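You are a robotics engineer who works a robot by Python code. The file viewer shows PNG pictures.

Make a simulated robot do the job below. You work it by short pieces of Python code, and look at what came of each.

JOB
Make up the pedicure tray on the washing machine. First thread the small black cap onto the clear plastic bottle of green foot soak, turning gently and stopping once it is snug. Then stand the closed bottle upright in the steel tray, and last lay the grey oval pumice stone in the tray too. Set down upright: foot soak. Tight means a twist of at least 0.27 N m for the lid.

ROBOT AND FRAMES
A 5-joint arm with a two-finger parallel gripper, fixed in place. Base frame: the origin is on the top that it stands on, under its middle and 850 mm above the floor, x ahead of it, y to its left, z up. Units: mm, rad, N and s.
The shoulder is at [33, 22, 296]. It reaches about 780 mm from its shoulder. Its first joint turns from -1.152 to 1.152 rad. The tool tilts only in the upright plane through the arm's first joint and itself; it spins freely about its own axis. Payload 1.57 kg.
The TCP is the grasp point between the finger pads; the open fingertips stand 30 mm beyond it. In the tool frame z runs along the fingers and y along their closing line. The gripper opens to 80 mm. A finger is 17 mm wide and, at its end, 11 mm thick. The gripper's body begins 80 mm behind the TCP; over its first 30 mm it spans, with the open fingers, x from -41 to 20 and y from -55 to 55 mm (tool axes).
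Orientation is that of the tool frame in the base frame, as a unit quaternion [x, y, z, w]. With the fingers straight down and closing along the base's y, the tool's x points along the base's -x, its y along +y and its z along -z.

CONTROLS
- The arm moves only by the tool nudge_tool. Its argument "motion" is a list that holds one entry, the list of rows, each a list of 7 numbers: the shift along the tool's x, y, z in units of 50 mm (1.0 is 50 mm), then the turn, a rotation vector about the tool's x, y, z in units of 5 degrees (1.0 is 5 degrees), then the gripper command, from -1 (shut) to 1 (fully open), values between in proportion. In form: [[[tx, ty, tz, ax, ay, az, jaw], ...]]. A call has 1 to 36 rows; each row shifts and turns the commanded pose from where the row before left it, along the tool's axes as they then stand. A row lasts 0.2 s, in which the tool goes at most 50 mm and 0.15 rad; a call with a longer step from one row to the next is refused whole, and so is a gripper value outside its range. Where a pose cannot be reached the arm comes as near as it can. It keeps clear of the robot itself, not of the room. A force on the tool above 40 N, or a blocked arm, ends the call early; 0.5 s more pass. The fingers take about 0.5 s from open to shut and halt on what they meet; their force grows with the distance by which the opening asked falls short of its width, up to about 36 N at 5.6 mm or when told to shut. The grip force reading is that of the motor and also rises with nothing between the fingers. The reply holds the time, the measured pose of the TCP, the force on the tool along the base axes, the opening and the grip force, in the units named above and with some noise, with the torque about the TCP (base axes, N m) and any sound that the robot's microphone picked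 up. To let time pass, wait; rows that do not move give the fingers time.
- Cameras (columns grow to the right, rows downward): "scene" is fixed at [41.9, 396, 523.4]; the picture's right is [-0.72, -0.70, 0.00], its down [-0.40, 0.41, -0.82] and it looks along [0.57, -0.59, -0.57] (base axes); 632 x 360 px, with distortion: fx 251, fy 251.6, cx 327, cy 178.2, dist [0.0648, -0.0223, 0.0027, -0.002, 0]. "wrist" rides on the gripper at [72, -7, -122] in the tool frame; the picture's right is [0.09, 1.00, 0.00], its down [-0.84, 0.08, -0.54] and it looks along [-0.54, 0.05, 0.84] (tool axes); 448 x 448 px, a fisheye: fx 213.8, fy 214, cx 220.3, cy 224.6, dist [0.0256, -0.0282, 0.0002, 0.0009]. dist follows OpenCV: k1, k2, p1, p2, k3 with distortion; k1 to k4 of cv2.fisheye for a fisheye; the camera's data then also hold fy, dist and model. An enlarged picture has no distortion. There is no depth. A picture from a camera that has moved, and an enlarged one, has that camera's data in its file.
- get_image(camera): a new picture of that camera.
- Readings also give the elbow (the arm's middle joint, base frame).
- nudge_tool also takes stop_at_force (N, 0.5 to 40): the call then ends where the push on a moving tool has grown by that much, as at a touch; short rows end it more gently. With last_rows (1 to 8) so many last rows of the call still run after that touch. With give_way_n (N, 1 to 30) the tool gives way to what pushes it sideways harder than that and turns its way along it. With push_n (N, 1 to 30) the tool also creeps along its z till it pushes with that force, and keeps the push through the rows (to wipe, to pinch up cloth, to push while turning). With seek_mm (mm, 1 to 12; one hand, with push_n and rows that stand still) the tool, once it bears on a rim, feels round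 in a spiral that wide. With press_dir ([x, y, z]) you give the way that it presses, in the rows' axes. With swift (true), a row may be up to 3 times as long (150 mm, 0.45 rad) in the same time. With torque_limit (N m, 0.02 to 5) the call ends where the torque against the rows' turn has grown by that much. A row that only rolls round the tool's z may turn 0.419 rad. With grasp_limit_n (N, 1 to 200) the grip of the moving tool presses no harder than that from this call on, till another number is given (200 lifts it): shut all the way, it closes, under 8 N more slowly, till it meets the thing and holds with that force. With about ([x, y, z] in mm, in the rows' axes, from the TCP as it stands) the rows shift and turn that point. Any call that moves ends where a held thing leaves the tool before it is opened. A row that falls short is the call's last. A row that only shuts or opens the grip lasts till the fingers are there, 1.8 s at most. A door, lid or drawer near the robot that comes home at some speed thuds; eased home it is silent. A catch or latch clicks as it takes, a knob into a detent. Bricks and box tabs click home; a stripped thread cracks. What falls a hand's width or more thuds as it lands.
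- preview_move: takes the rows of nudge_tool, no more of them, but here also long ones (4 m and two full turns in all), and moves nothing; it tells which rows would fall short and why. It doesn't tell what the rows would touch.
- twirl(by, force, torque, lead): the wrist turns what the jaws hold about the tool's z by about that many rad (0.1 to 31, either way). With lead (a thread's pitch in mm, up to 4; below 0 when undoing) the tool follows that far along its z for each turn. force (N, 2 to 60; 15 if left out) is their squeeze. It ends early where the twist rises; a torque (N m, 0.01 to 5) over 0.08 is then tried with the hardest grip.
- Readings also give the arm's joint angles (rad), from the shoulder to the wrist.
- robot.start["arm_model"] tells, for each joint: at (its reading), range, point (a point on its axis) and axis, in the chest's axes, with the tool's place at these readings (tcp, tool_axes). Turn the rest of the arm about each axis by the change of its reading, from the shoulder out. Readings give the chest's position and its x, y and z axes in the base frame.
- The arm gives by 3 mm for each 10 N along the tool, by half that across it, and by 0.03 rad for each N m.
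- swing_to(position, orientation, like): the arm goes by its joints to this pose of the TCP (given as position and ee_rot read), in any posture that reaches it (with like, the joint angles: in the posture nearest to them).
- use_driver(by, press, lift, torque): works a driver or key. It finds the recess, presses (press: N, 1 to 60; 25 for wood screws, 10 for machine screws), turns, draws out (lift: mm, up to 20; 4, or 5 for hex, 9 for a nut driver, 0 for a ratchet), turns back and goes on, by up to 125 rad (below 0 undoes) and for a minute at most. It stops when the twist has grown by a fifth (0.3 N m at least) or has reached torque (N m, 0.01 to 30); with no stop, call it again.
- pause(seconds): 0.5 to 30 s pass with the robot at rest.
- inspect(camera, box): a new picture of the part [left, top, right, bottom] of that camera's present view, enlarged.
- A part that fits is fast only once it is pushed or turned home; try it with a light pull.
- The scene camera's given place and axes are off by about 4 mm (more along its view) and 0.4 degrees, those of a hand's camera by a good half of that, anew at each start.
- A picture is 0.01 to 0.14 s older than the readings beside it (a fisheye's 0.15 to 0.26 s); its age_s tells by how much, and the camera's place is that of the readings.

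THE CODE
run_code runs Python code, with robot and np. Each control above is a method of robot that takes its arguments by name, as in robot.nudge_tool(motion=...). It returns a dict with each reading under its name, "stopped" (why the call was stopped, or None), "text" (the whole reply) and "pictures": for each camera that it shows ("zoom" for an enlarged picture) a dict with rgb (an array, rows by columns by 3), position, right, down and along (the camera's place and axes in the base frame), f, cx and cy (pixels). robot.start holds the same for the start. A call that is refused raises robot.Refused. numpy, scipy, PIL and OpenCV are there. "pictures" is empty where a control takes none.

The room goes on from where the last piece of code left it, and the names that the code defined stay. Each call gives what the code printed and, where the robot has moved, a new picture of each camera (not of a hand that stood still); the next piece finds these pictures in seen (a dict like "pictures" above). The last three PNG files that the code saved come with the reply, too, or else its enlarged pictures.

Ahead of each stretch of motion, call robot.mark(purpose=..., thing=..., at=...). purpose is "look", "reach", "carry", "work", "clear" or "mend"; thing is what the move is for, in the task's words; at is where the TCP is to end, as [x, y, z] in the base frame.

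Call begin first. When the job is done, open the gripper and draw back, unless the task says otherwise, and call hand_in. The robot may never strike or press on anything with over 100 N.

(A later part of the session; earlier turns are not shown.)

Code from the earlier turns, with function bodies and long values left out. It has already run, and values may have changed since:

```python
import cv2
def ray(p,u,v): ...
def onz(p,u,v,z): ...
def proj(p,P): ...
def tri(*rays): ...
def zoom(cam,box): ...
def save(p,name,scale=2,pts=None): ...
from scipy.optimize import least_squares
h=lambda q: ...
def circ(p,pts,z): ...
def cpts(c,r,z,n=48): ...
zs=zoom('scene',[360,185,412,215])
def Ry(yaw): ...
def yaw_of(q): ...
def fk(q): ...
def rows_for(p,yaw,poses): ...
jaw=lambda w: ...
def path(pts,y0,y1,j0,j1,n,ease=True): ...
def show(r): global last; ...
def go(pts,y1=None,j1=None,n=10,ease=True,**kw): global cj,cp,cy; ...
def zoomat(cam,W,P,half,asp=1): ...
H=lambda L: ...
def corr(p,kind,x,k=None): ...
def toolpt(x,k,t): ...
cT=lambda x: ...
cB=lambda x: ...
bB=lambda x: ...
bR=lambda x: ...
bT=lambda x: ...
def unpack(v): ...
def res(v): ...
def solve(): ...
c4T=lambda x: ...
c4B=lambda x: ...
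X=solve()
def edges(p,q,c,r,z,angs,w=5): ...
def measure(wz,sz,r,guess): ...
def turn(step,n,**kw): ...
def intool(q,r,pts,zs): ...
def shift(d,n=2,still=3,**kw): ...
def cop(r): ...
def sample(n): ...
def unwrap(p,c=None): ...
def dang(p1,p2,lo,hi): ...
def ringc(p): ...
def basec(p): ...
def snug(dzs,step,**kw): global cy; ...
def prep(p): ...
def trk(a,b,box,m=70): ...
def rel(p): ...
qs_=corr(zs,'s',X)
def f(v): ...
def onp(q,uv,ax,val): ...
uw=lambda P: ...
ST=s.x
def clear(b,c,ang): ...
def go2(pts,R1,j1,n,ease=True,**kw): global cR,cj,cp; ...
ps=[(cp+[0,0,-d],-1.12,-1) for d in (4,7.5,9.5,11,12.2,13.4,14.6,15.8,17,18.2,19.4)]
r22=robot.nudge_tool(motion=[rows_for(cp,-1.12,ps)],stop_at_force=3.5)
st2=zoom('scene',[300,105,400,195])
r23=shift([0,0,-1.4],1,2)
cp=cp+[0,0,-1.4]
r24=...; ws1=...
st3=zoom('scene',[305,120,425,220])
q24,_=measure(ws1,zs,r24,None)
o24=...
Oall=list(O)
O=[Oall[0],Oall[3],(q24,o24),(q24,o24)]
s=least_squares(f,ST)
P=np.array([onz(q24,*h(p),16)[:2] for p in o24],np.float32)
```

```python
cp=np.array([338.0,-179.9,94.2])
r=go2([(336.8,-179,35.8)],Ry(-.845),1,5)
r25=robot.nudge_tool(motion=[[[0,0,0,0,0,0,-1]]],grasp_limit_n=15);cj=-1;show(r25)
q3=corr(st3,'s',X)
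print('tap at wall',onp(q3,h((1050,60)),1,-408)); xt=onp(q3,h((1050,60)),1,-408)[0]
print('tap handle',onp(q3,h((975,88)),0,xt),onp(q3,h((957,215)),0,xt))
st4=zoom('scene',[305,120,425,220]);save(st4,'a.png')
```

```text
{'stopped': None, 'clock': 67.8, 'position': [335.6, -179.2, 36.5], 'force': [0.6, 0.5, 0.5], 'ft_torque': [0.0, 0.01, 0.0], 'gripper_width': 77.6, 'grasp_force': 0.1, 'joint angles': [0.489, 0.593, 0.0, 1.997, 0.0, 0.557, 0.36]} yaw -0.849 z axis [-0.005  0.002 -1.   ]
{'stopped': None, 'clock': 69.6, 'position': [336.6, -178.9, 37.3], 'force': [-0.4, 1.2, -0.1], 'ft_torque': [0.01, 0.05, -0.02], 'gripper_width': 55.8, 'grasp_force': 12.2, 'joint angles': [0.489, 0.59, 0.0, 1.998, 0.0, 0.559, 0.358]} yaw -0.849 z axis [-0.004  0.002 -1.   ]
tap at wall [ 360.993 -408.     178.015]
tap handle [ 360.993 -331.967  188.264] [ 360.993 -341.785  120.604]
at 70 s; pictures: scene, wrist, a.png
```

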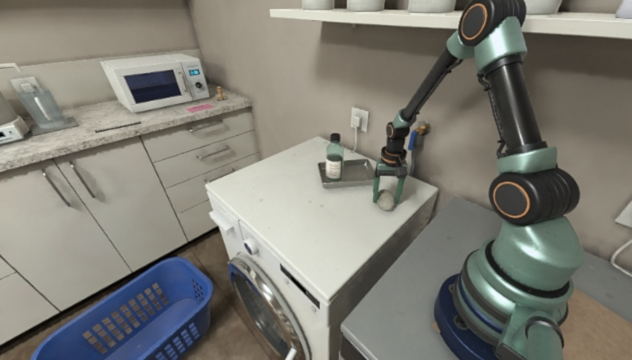

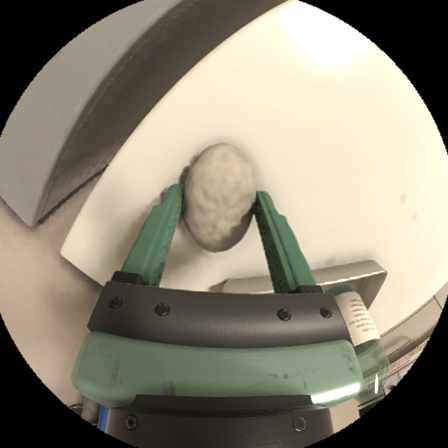

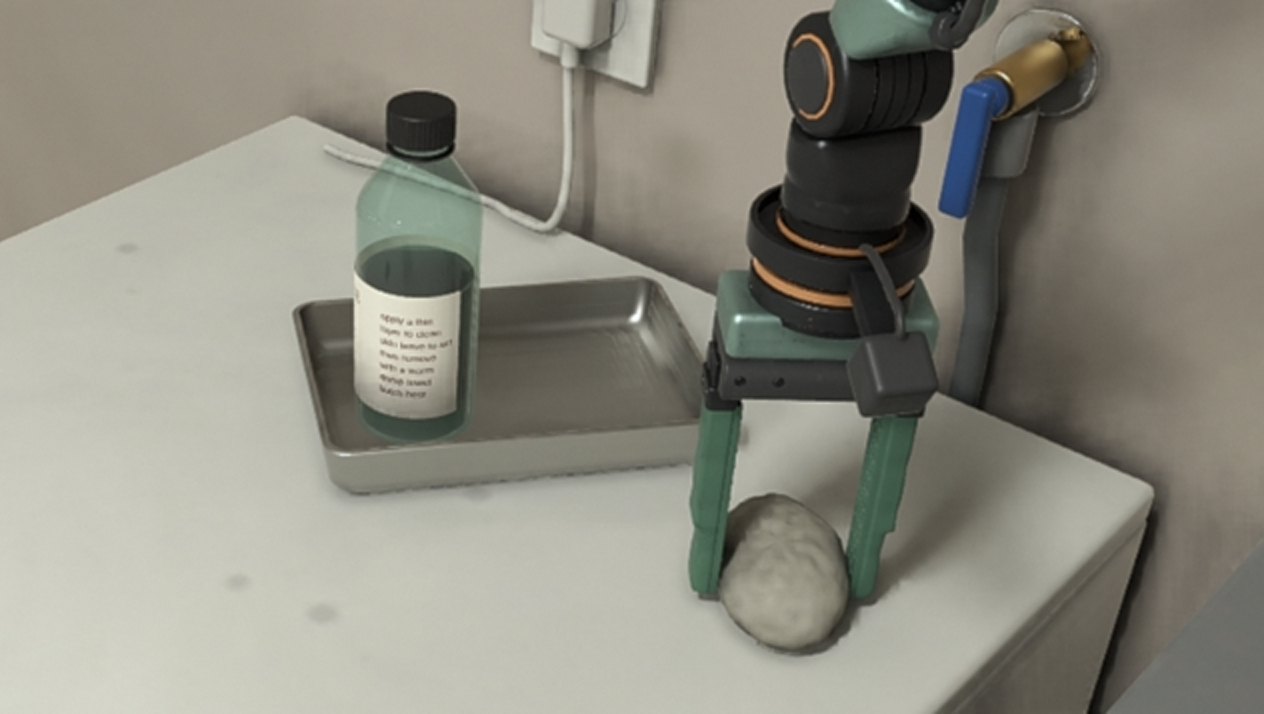

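```python
cp=np.array([336.4,-179,36.8])
robot.mark(purpose='carry',thing='grey oval pumice stone',at=[502.7,-242.2,41])
r26=go2([(348,-185,78),(420,-218,88),(494,-242,80),(502.7,-242.2,53)],Ry(.8),-1,15)
st5=zoom('scene',[305,120,405,200]);save(st5,'a.png')
wt5=zoom('wrist',[120,85,320,285]);save(wt5,'b.png')
```

```text
{'stopped': None, 'clock': 73.1, 'position': [502.9, -243.5, 51.4], 'force': [0.7, 0.8, -0.9], 'ft_torque': [0.01, -0.01, 0.0], 'gripper_width': 55.8, 'grasp_force': 12.6, 'joint angles': [0.449, 1.114, 0.0, 0.948, 0.0, 1.082, -1.251]} yaw 0.801 z axis [ 0.  0. -1.]
at 73 s; pictures: scene, wrist, a.png, b.png
```

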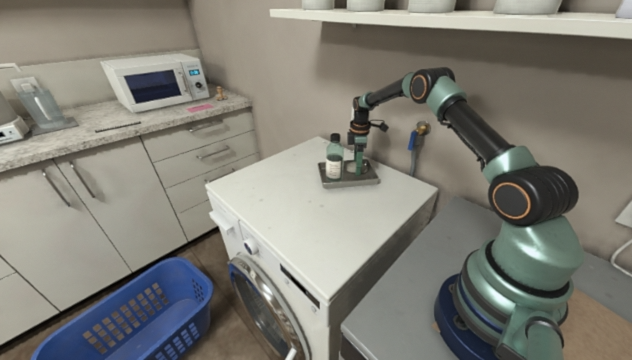

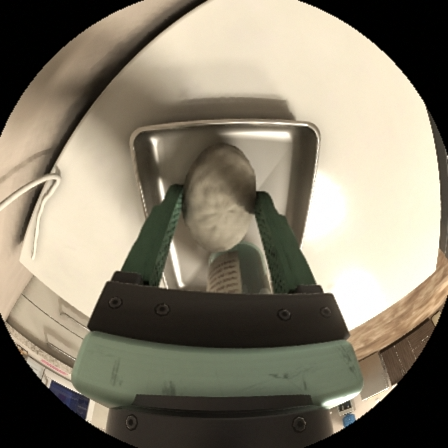

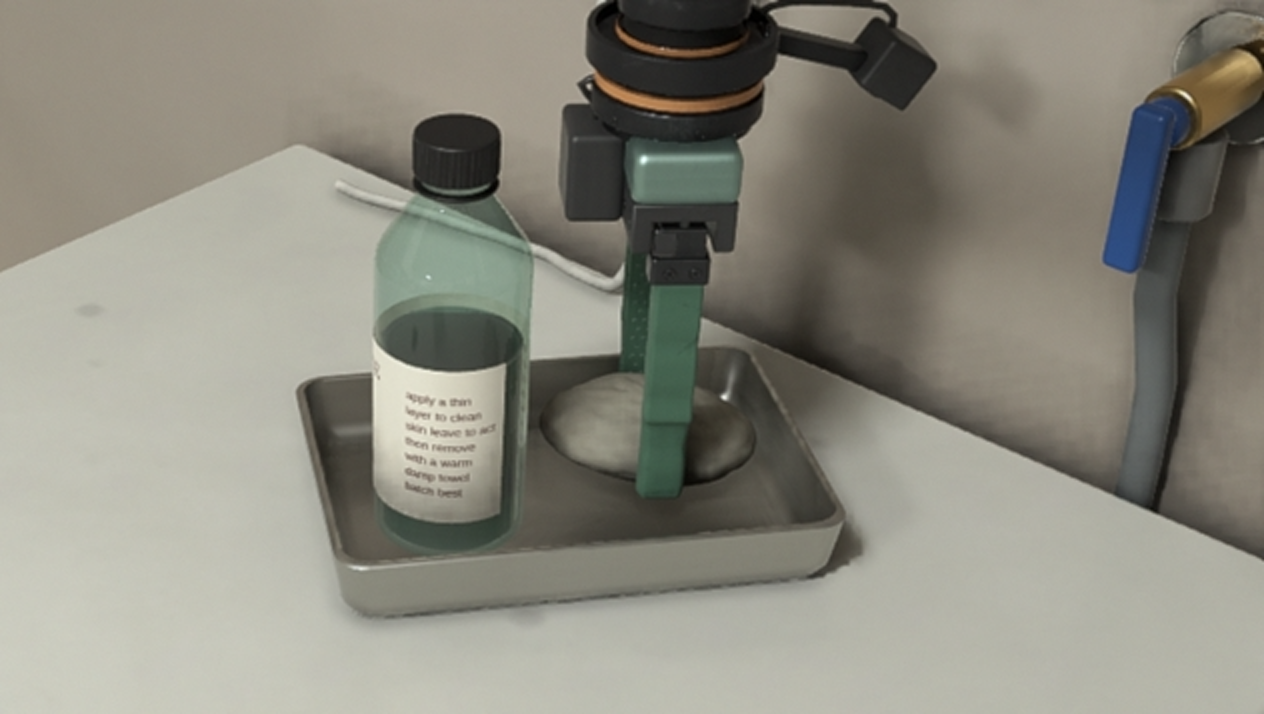

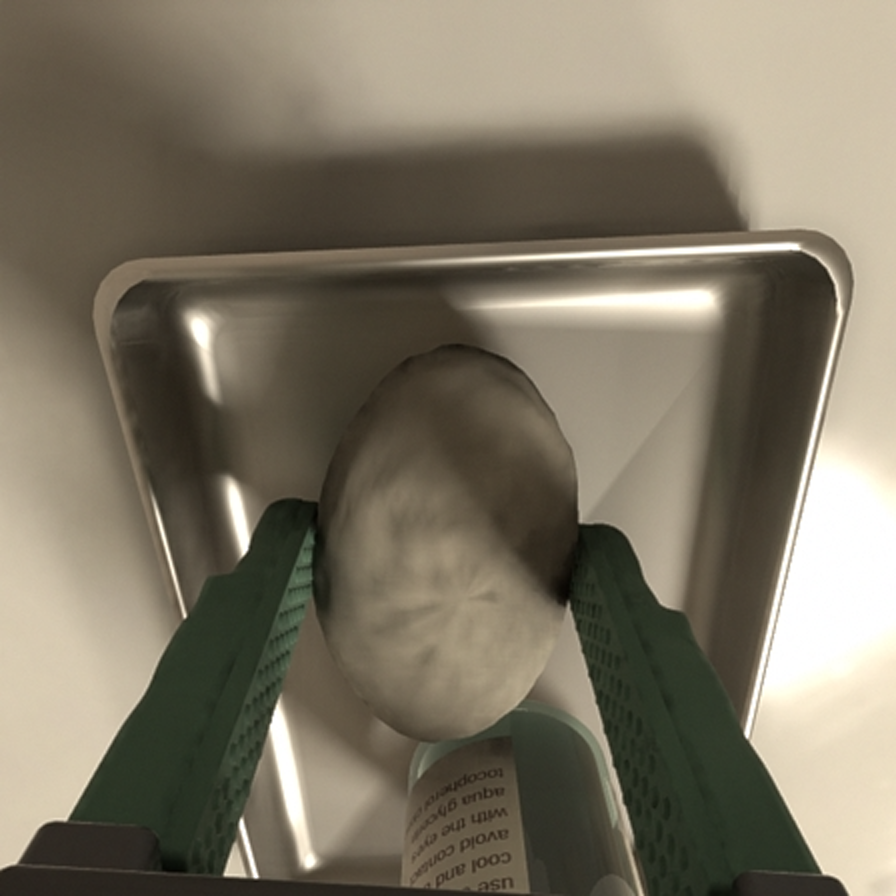

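```python
ps=[(cp+[0,0,-d],.8,-1) for d in (3.5,6.5,8.3,9.6,10.8,12,13.2,14.4,15.6)]
r27=robot.nudge_tool(motion=[rows_for(cp,.8,ps)],stop_at_force=2.5);show(r27)
cp=np.array(r27['position'])
if r27['stopped'] and cp[2]<44.5:
    robot.mark(purpose='clear',thing='grey oval pumice stone',at=[390,-120,190])
    r=robot.nudge_tool(motion=[[[0,0,0,0,0,0,jaw(72)]]]);cj=jaw(72);show(r)
    if r['gripper_width']>66:
        r28=go2([(499,-244,100),(450,-212,150),(390,-120,190)],Ry(.3),1,11)
st6=zoom('scene',[305,120,405,200]);save(st6,'a.png')
```

```text
{'stopped': "stopped in row 7: the force on the tool changed by as much as was asked; the commanded pose now lies on the row's line, as far along as the tool got", 'clock': 75.0, 'position': [503.6, -243.8, 40.5], 'force': [-0.2, 1.0, -0.1], 'ft_torque': [-0.02, 0.01, 0.0], 'gripper_width': 55.8, 'grasp_force': 12.4, 'joint angles': [0.449, 1.14, 0.0, 0.939, 0.0, 1.065, -1.251]} yaw 0.799 z axis [-0.001  0.002 -1.   ]
{'stopped': None, 'clock': 75.5, 'position': [503.6, -243.8, 40.4], 'force': [0.1, 0.1, -0.9], 'ft_torque': [-0.02, -0.04, 0.02], 'gripper_width': 71.7, 'grasp_force': 0.1, 'joint angles': [0.449, 1.14, 0.0, 0.939, 0.0, 1.065, -1.25]} yaw 0.799 z axis [-0.001  0.002 -1.   ]
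{'stopped': None, 'clock': 78.1, 'position': [391.2, -117.9, 192.4], 'force': [0.8, -0.5, -1.0], 'ft_torque': [0.05, -0.02, -0.02], 'gripper_width': 78.6, 'grasp_force': 0.1, 'joint angles': [0.293, 0.278, 0.0, 1.819, 0.0, 1.044, -0.593]} yaw 0.299 z axis [ 0.002 -0.002 -1.   ]
at 78 s; pictures: scene, wrist, a.png
```

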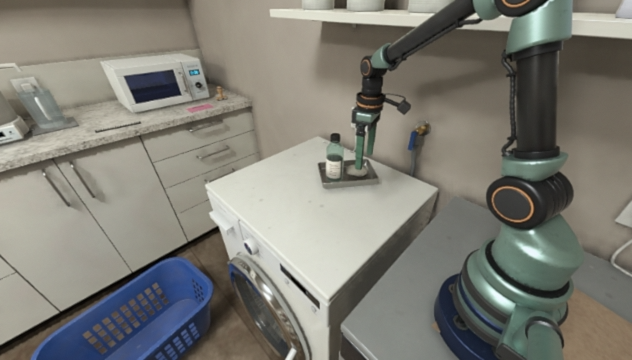

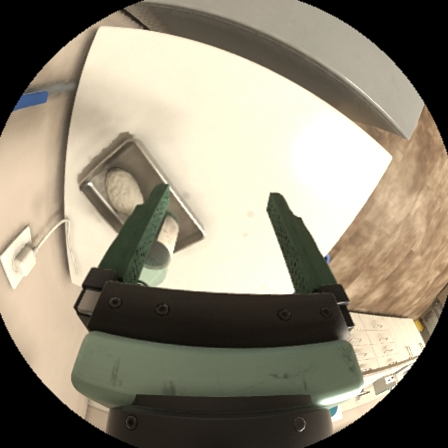

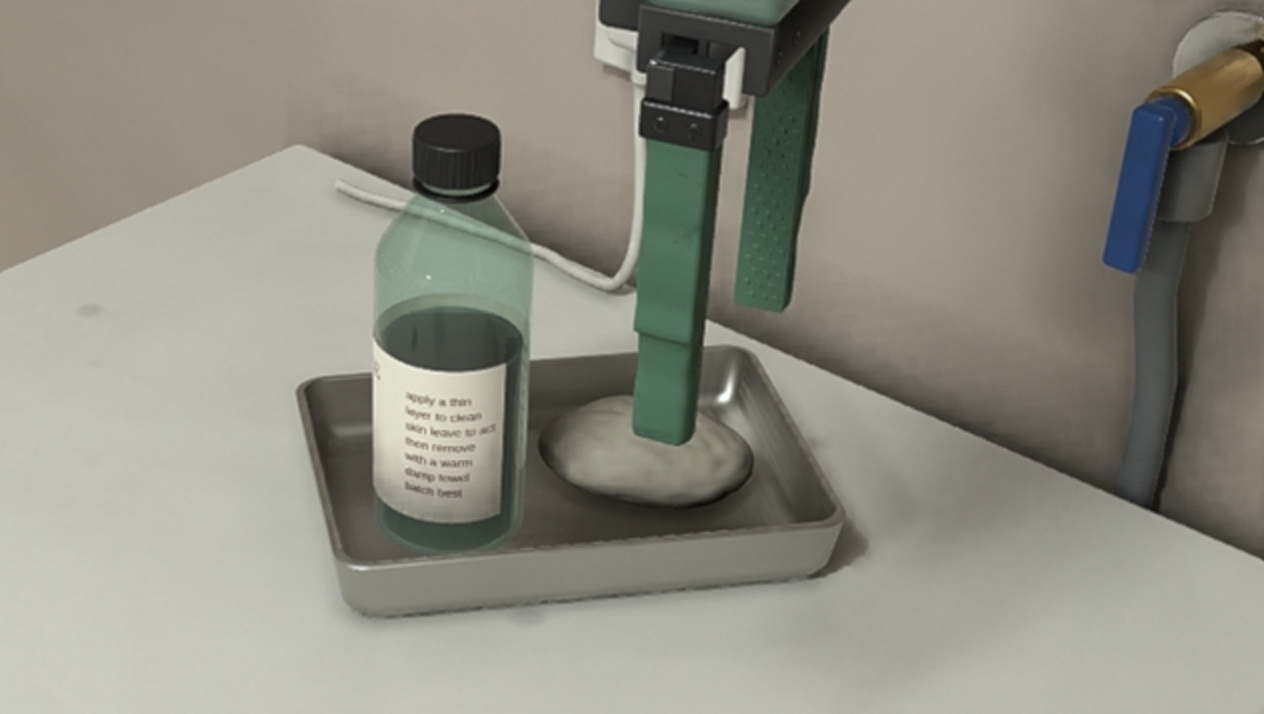

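Request:
hand_in()

```text
Handed in.
```

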